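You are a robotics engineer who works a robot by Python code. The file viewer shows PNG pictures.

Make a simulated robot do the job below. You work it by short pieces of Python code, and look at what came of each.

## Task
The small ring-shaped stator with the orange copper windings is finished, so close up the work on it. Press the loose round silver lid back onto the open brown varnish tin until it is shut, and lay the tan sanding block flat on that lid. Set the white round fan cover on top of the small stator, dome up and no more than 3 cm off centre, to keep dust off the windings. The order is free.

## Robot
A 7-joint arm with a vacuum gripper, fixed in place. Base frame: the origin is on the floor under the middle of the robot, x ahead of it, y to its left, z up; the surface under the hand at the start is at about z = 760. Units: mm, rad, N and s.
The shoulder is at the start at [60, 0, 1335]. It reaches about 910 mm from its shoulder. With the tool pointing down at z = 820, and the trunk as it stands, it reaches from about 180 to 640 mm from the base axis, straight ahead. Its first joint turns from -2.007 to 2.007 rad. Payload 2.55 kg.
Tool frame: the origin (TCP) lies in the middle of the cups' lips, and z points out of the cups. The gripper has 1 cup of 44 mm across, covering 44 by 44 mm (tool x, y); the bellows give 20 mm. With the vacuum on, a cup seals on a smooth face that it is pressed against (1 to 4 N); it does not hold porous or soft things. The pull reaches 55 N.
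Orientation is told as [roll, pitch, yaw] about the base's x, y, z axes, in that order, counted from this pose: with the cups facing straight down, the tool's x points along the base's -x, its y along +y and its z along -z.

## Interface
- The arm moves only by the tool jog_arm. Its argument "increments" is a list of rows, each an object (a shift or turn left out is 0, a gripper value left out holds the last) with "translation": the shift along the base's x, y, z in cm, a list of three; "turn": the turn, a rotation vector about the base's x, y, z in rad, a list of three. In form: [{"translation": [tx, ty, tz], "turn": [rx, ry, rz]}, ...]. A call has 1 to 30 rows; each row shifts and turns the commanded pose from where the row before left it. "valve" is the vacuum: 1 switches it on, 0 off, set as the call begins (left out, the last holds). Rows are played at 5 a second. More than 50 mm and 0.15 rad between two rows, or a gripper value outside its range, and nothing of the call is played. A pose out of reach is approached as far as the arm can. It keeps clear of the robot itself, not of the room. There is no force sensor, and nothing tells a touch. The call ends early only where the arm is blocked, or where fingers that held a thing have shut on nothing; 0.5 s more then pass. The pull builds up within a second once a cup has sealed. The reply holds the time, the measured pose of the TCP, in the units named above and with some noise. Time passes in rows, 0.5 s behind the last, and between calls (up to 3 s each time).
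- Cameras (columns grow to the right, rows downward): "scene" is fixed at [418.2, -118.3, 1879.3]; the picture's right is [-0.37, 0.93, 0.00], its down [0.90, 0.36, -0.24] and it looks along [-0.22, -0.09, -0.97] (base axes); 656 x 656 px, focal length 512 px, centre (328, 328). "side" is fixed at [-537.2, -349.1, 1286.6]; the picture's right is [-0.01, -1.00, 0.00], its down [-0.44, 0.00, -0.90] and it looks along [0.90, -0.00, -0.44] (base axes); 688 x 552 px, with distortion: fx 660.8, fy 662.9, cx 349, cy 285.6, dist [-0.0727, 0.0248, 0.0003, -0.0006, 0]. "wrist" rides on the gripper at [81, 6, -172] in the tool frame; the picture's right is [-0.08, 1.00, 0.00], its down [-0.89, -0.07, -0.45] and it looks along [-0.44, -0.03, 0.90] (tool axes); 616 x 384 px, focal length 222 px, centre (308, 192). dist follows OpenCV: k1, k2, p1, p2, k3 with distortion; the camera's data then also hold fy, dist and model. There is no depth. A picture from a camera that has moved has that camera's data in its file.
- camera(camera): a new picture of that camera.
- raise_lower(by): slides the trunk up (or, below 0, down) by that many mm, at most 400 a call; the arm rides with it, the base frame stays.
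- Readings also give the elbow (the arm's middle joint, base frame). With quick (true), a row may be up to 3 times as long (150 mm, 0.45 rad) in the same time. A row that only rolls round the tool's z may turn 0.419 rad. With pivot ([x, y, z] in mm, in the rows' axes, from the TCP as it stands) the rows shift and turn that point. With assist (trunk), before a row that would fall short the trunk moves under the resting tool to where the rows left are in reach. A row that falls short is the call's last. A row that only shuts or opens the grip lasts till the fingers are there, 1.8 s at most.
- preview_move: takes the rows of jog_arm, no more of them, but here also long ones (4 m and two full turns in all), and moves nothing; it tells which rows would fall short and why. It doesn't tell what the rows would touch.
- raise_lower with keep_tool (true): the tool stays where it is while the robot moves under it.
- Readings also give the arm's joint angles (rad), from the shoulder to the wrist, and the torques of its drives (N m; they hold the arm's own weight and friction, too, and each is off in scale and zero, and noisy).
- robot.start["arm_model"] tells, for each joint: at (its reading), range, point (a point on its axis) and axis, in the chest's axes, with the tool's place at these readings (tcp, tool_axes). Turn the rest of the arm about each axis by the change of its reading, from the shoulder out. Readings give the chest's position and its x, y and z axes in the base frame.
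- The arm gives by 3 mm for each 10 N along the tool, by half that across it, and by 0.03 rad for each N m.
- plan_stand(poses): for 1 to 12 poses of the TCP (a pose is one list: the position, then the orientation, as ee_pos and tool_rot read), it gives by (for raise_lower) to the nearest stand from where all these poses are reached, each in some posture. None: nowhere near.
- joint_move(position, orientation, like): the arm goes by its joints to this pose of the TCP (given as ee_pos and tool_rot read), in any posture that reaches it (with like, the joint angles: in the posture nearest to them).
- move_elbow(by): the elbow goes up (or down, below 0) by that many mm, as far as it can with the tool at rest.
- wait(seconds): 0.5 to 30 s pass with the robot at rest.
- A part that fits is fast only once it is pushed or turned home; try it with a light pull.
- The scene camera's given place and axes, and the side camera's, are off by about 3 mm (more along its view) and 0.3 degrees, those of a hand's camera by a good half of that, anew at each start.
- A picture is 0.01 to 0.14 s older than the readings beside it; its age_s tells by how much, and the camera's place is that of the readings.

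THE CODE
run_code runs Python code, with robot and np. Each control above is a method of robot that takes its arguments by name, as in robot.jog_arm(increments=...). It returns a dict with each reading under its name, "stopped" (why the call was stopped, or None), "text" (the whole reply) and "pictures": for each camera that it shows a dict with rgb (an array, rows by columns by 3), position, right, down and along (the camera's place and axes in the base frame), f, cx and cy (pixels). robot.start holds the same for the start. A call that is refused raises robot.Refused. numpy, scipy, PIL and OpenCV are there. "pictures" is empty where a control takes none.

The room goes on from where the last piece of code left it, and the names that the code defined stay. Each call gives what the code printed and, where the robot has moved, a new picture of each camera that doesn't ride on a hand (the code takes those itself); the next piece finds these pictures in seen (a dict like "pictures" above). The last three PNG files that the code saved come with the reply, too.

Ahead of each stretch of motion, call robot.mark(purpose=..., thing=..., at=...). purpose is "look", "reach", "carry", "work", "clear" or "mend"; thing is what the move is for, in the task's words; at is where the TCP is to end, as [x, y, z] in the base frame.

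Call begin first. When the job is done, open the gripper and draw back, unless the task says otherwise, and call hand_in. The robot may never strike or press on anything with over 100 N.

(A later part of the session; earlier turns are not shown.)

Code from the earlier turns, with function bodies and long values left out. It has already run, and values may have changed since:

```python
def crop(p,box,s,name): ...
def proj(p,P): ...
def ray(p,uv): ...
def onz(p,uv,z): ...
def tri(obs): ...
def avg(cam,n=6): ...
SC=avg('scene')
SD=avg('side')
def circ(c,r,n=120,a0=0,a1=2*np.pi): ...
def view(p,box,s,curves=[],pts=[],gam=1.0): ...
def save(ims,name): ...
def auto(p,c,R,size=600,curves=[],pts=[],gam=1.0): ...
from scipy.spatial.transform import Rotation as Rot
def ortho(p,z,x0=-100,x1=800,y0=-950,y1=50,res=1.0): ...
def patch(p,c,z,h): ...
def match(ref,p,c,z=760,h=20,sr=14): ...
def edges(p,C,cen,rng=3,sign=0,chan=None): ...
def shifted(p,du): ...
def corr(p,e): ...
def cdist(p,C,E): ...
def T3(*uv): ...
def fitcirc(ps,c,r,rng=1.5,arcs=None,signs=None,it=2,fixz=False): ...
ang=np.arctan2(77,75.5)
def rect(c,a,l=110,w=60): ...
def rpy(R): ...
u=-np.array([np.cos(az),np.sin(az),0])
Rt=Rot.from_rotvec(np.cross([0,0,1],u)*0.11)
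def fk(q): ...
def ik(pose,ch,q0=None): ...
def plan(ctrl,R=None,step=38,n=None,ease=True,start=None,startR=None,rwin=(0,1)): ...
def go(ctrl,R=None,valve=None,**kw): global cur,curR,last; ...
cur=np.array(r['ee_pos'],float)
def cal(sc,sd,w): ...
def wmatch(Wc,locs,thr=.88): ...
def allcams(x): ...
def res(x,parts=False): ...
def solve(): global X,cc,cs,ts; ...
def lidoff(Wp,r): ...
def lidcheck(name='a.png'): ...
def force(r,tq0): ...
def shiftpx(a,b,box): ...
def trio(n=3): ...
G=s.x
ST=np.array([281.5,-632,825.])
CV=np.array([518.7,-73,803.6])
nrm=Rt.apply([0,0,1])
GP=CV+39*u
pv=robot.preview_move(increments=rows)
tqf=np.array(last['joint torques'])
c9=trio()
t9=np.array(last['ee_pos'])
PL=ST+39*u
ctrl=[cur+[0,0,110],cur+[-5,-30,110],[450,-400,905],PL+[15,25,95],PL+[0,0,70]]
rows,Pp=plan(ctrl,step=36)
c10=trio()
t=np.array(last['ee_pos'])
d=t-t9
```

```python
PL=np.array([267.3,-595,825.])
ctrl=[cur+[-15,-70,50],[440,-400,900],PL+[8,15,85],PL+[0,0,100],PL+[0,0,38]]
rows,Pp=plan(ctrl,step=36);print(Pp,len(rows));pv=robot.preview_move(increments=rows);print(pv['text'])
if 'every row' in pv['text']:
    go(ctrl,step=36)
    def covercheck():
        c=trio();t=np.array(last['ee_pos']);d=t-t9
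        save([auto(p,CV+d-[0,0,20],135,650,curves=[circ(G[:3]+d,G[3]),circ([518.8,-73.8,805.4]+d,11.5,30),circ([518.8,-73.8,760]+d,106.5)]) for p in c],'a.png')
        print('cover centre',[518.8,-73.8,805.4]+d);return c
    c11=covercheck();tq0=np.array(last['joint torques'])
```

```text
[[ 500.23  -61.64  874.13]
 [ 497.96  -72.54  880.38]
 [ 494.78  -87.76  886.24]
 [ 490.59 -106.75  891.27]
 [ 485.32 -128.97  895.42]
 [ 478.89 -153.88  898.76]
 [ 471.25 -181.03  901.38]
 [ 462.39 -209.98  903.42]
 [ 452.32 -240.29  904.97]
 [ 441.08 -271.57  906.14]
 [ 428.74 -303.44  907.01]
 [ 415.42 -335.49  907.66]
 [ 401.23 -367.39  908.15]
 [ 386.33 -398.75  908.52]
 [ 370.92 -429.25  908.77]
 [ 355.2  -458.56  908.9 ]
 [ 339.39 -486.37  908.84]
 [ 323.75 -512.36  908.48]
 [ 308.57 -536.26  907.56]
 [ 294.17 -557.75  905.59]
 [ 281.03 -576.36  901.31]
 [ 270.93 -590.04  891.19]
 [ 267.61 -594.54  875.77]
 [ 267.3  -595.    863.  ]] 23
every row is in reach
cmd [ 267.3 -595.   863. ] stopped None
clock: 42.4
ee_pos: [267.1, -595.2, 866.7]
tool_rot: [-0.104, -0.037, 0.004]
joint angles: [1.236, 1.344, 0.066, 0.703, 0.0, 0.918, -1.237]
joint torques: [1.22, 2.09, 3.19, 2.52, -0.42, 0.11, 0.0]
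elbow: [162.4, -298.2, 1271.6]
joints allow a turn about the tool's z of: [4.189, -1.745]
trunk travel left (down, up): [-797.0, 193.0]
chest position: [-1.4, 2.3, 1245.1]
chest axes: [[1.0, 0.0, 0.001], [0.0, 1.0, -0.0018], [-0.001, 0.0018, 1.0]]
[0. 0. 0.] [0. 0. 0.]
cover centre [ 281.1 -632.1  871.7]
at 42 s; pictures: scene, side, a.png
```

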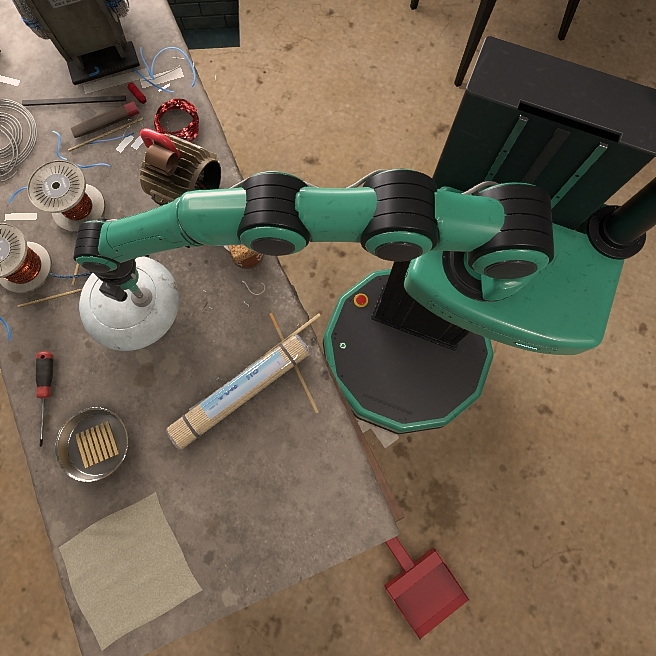

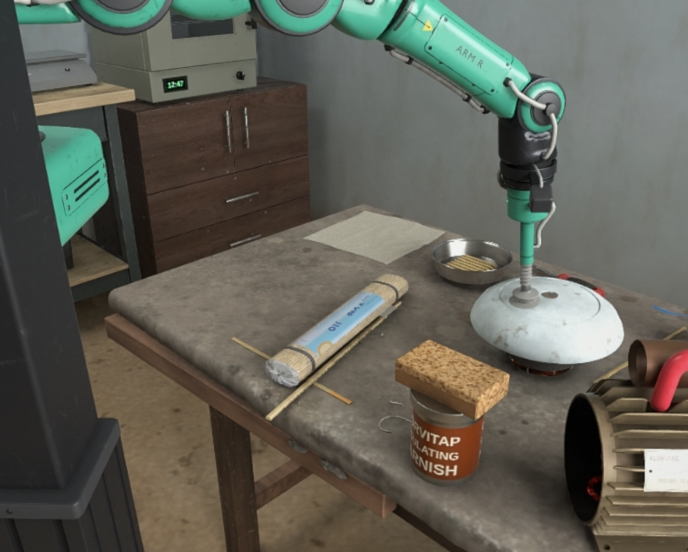

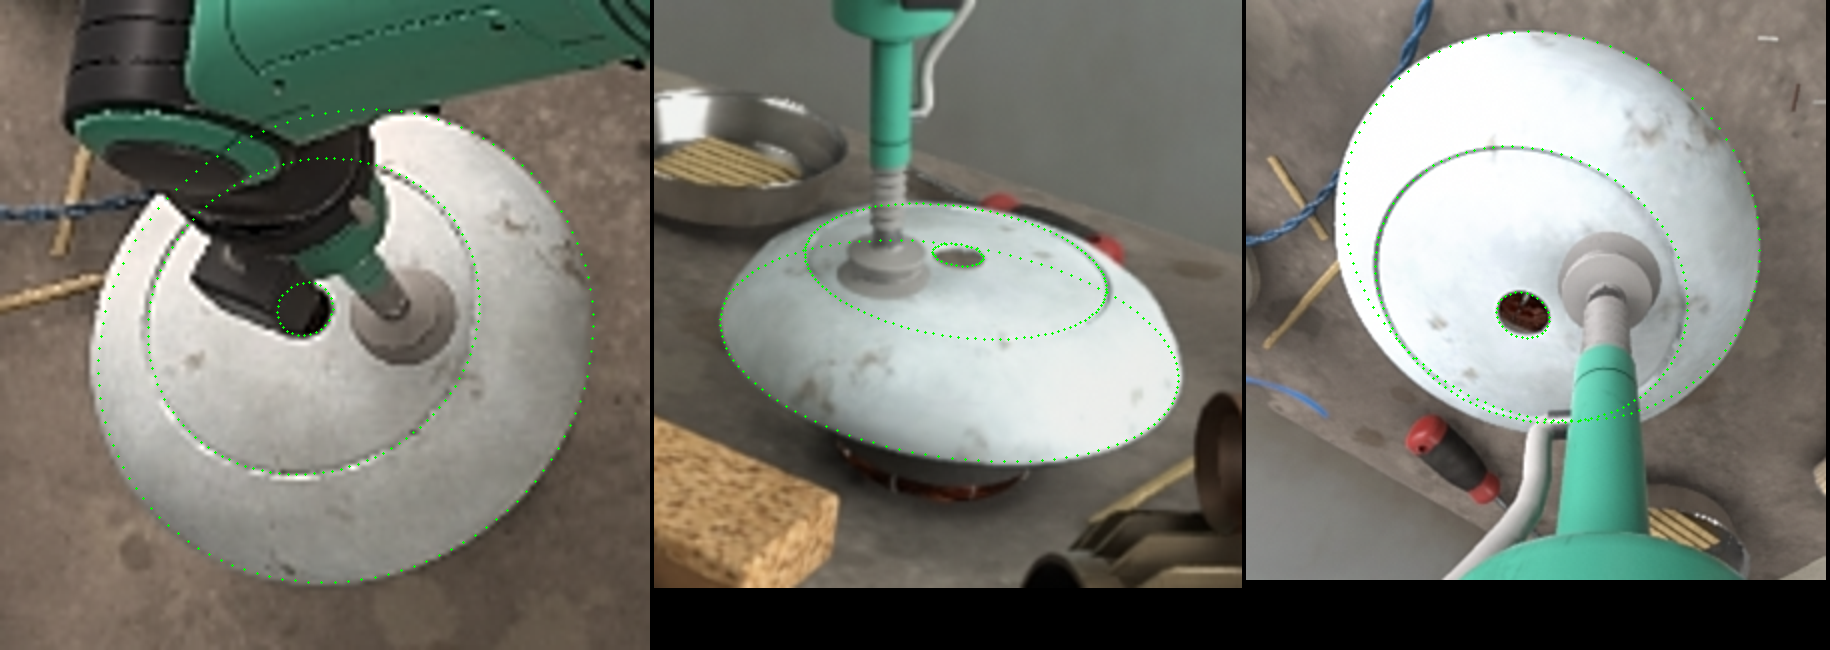

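```python
for z,n in((853,2),(836,3),(827,2),(822,2),(818,2)):
    go([[cur[0],cur[1],z]],n=n)
    F=force(last,tq0);print('F',F,'lag',last['ee_pos'][2]-z)
    if F[2]>3.5 or last['ee_pos'][2]-z>5.5:break
c12=covercheck()
```

```text
cmd [ 267.3 -595.   853. ] stopped None
clock: 43.9
ee_pos: [268.5, -596.6, 853.9]
tool_rot: [-0.102, -0.037, 0.004]
joint angles: [1.236, 1.388, 0.058, 0.672, 0.002, 0.918, -1.236]
joint torques: [1.64, 1.32, 3.38, 2.92, -0.4, -0.08, -0.16]
elbow: [162.2, -296.0, 1254.6]
joints allow a turn about the tool's z of: [4.189, -1.745]
trunk travel left (down, up): [-797.0, 193.0]
chest position: [-1.4, 2.2, 1245.1]
chest axes: [[1.0, 0.0, 0.0009], [0.0, 1.0, -0.0017], [-0.0009, 0.0017, 1.0]]
F [ 0.91 -0.85 -1.26] lag 0.8999999999999773
cmd [ 267.3 -595.   836. ] stopped None
clock: 45.2
ee_pos: [268.8, -595.9, 838.5]
tool_rot: [-0.102, -0.037, 0.003]
joint angles: [1.236, 1.443, 0.045, 0.628, 0.002, 0.915, -1.236]
joint torques: [0.91, 1.93, 3.62, 2.58, -0.54, 0.11, -0.01]
elbow: [164.1, -296.0, 1243.0]
joints allow a turn about the tool's z of: [4.189, -1.745]
trunk travel left (down, up): [-797.0, 193.0]
chest position: [-1.4, 2.2, 1245.1]
chest axes: [[1.0, 0.0, 0.001], [0.0, 1.0, -0.0017], [-0.001, 0.0017, 1.0]]
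F [-0.21 -0.54 -0.19] lag 2.5
cmd [ 267.3 -595.   827. ] stopped None
clock: 45.9
ee_pos: [268.0, -596.6, 827.8]
tool_rot: [-0.104, -0.037, 0.003]
joint angles: [1.236, 1.477, 0.038, 0.604, 0.002, 0.915, -1.236]
joint torques: [1.08, 1.45, 3.98, 3.27, -0.49, 0.02, -0.01]
elbow: [163.9, -297.7, 1234.2]
joints allow a turn about the tool's z of: [4.189, -1.745]
trunk travel left (down, up): [-797.0, 193.0]
chest position: [-1.3, 2.1, 1245.1]
chest axes: [[1.0, 0.0, 0.0009], [0.0, 1.0, -0.0016], [-0.0009, 0.0016, 1.0]]
F [ 0.48 -1.88 -1.32] lag 0.7999999999999545
cmd [ 267.3 -595.   822. ] stopped None
clock: 46.6
ee_pos: [268.2, -596.2, 825.6]
tool_rot: [-0.106, -0.04, 0.004]
joint angles: [1.237, 1.501, 0.026, 0.581, 0.005, 0.923, -1.241]
joint torques: [1.69, 4.33, 4.97, 3.88, -0.61, -0.11, 0.05]
elbow: [161.4, -294.1, 1226.8]
joints allow a turn about the tool's z of: [4.189, -1.745]
trunk travel left (down, up): [-797.0, 193.0]
chest position: [-1.7, 3.0, 1244.9]
chest axes: [[1.0, 0.0001, 0.0013], [-0.0001, 1.0, -0.0026], [-0.0013, 0.0026, 1.0]]
F [0.55 0.72 4.09] lag 3.6000000000000227
[0. 0. 0.] [0. 0. 0.]
cover centre [ 282.2 -633.1  830.6]
at 47 s; pictures: scene, side, a.png
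```

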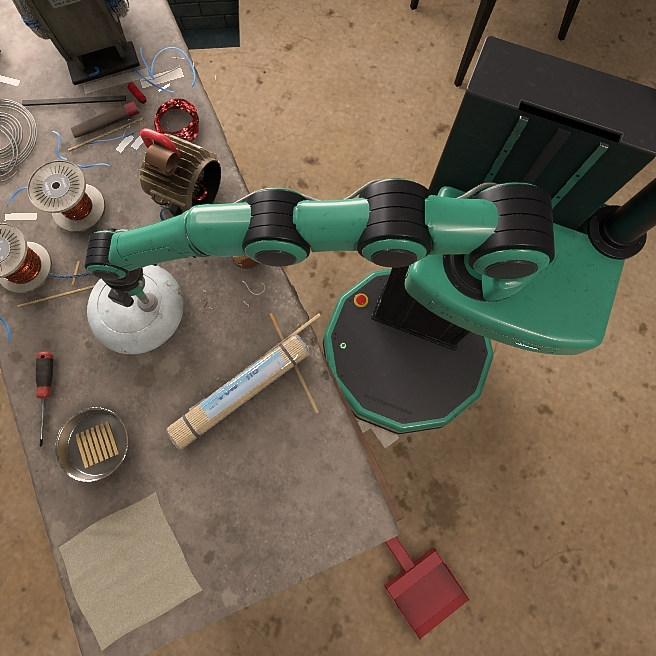

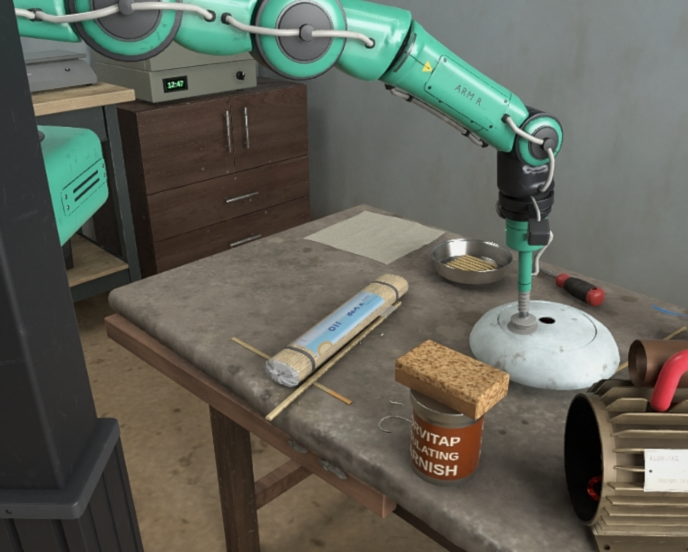

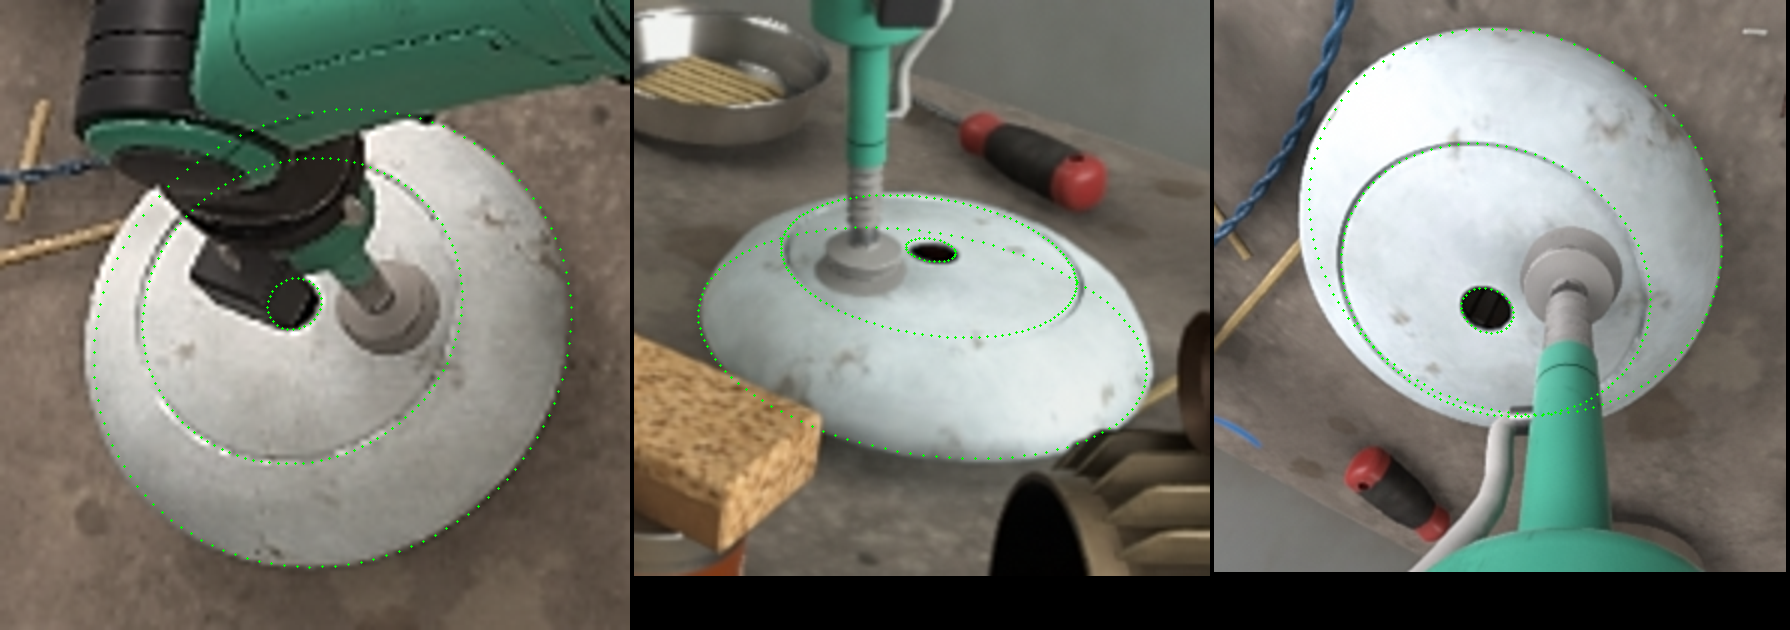

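```python
END=np.array([290,-440,1010.])
robot.mark(purpose='clear',thing='white round fan cover',at=[float(a) for a in END])
go([cur+[0,0,3]],valve=0,n=2)
if last['joint torques'][1]<-11:
    ctrl=[cur+nrm*80,[272,-545,960],END]
    rows,Pp=plan(ctrl,Rot.identity(),step=40,rwin=(.4,1));pv=robot.preview_move(increments=rows);print(pv['text'])
    if 'every row' in pv['text']:
        go(ctrl,Rot.identity(),step=40,rwin=(.4,1))
        cF=trio()
        C0=np.array([281.5,-632,830.4])
        save([auto(p,C0-[0,0,25],135,650,curves=[circ(C0-[0,0,6.3],G[3]),circ(C0,11.5,30),circ(C0-[0,0,45.4],106.5)]) for p in cF],'a.png')
        save([auto(p,[64,-462,845],105,650,curves=[rect(np.array([64.3,-462.3,891.5]),ang),circ([64.3,-462,861.5],43.7,60)]) for p in cF],'b.png')
        save([np.clip(abs(a['rgb']-b['rgb'])*3,0,255).astype(np.uint8) for a,b in((cF[0],SC),(cF[1],SD))],'c.png')
```

```text
cmd [ 267.3 -595.   825. ] stopped None
clock: 48.1
ee_pos: [268.0, -595.6, 826.5]
tool_rot: [-0.105, -0.04, 0.004]
joint angles: [1.237, 1.438, 0.065, 0.646, 0.005, 0.88, -1.241]
joint torques: [0.48, -14.56, -7.3, -4.56, -0.07, -0.25, -0.1]
elbow: [164.8, -296.9, 1241.0]
joints allow a turn about the tool's z of: [4.189, -1.745]
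trunk travel left (down, up): [-797.0, 193.0]
chest position: [1.0, -2.6, 1245.4]
chest axes: [[1.0, 0.0, -0.0001], [0.0, 1.0, 0.0013], [0.0001, -0.0013, 1.0]]
every row is in reach
cmd [ 290. -440. 1010.] stopped None
clock: 50.5
ee_pos: [287.5, -440.5, 1011.6]
tool_rot: [0.0, -0.003, 0.001]
joint angles: [1.094, 0.571, 0.269, 1.405, 0.003, 0.892, -1.098]
joint torques: [0.77, -11.75, -6.91, -3.86, -0.02, -0.05, -0.03]
elbow: [161.4, -202.6, 1452.2]
joints allow a turn about the tool's z of: [4.014, -1.92]
trunk travel left (down, up): [-797.0, 193.0]
chest position: [0.4, -1.5, 1246.1]
chest axes: [[1.0, 0.0, -0.0002], [0.0, 1.0, 0.0008], [0.0002, -0.0008, 1.0]]
[0. 0. 0.] [0. 0. 0.]
at 51 s; pictures: scene, side, a.png, b.png, c.png
```

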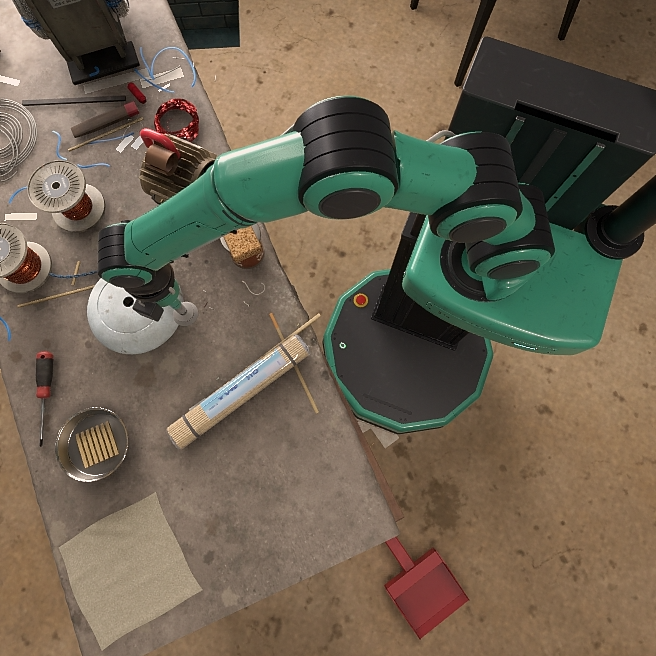

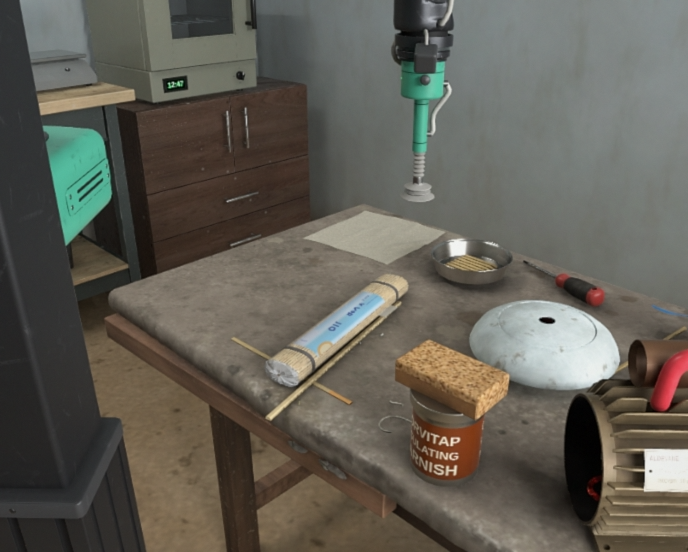

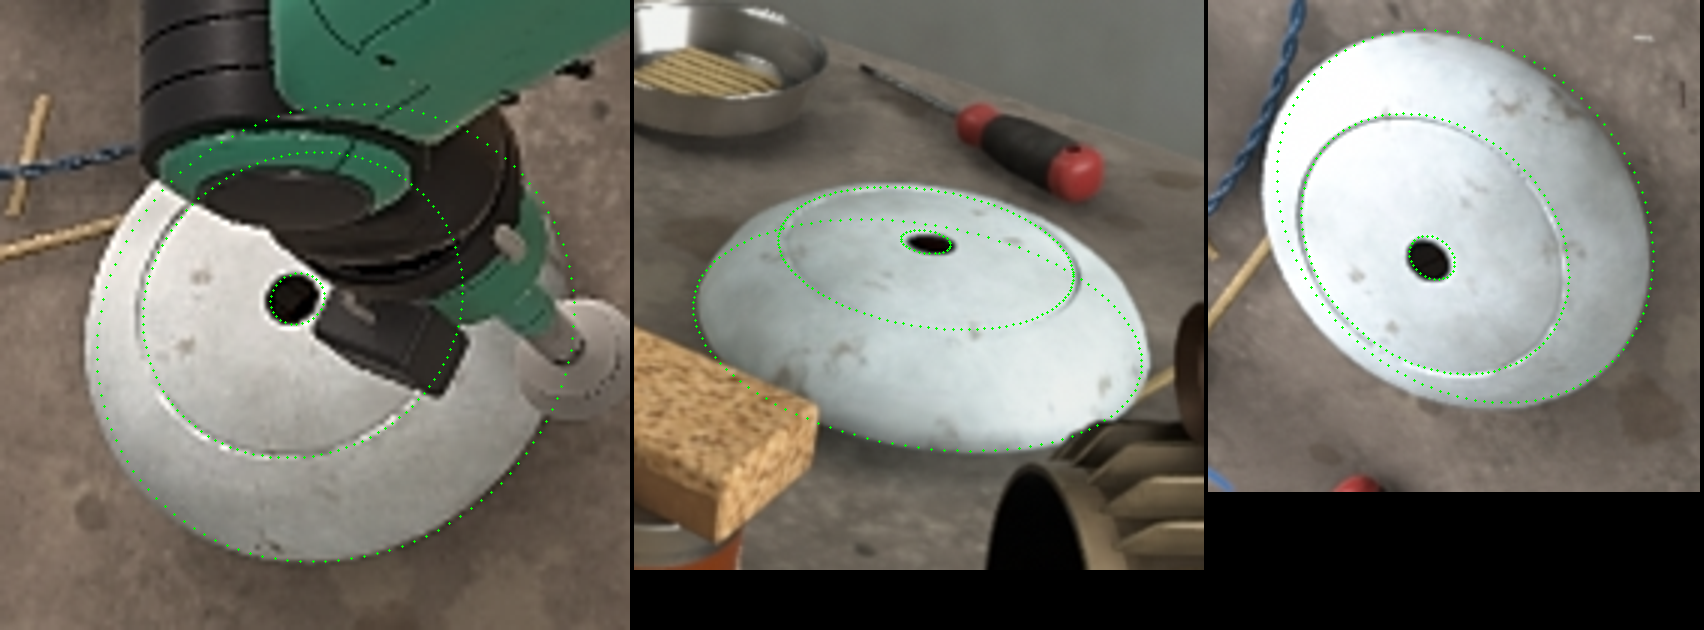

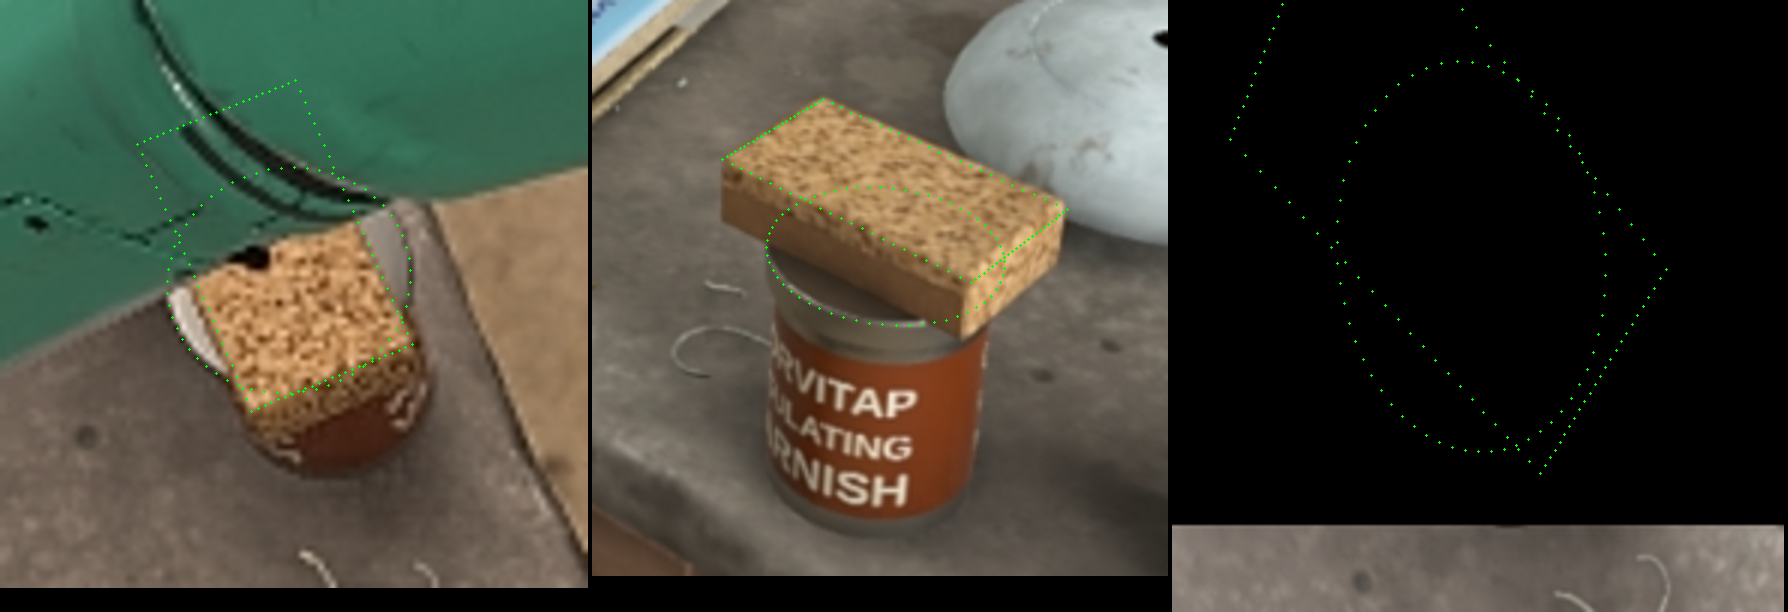

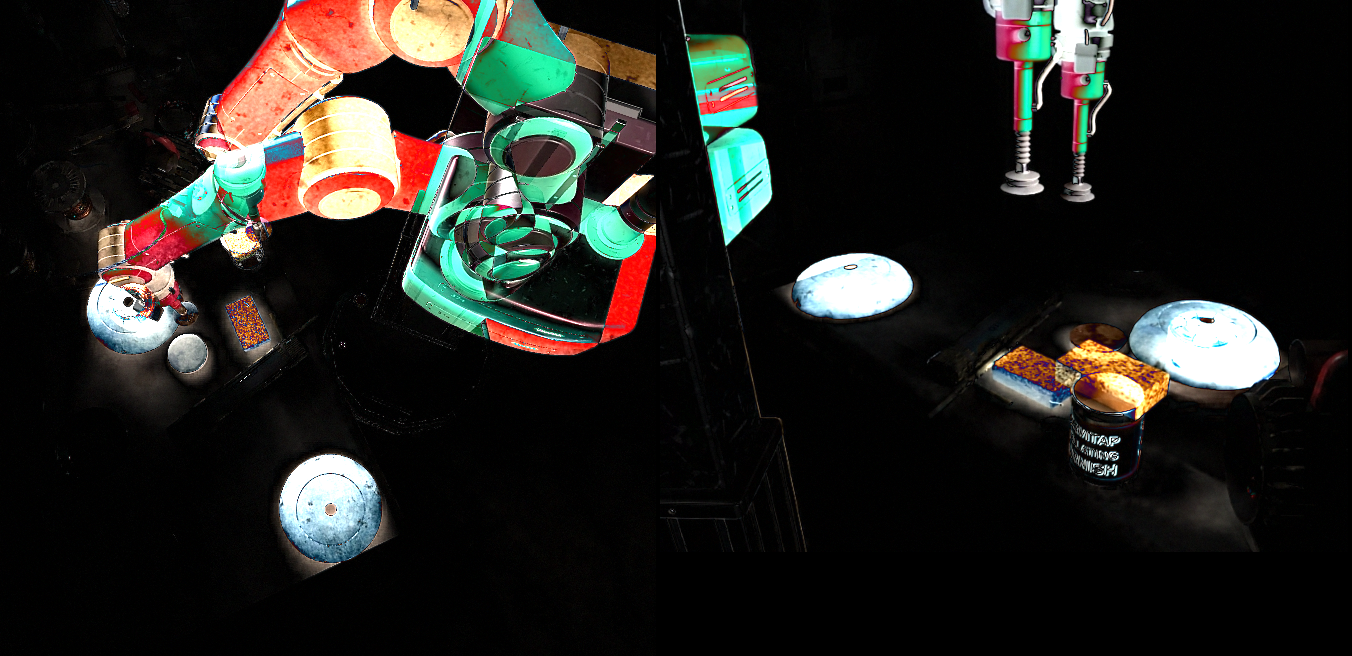

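Request:
hand_in()

```text
Handed in.
```

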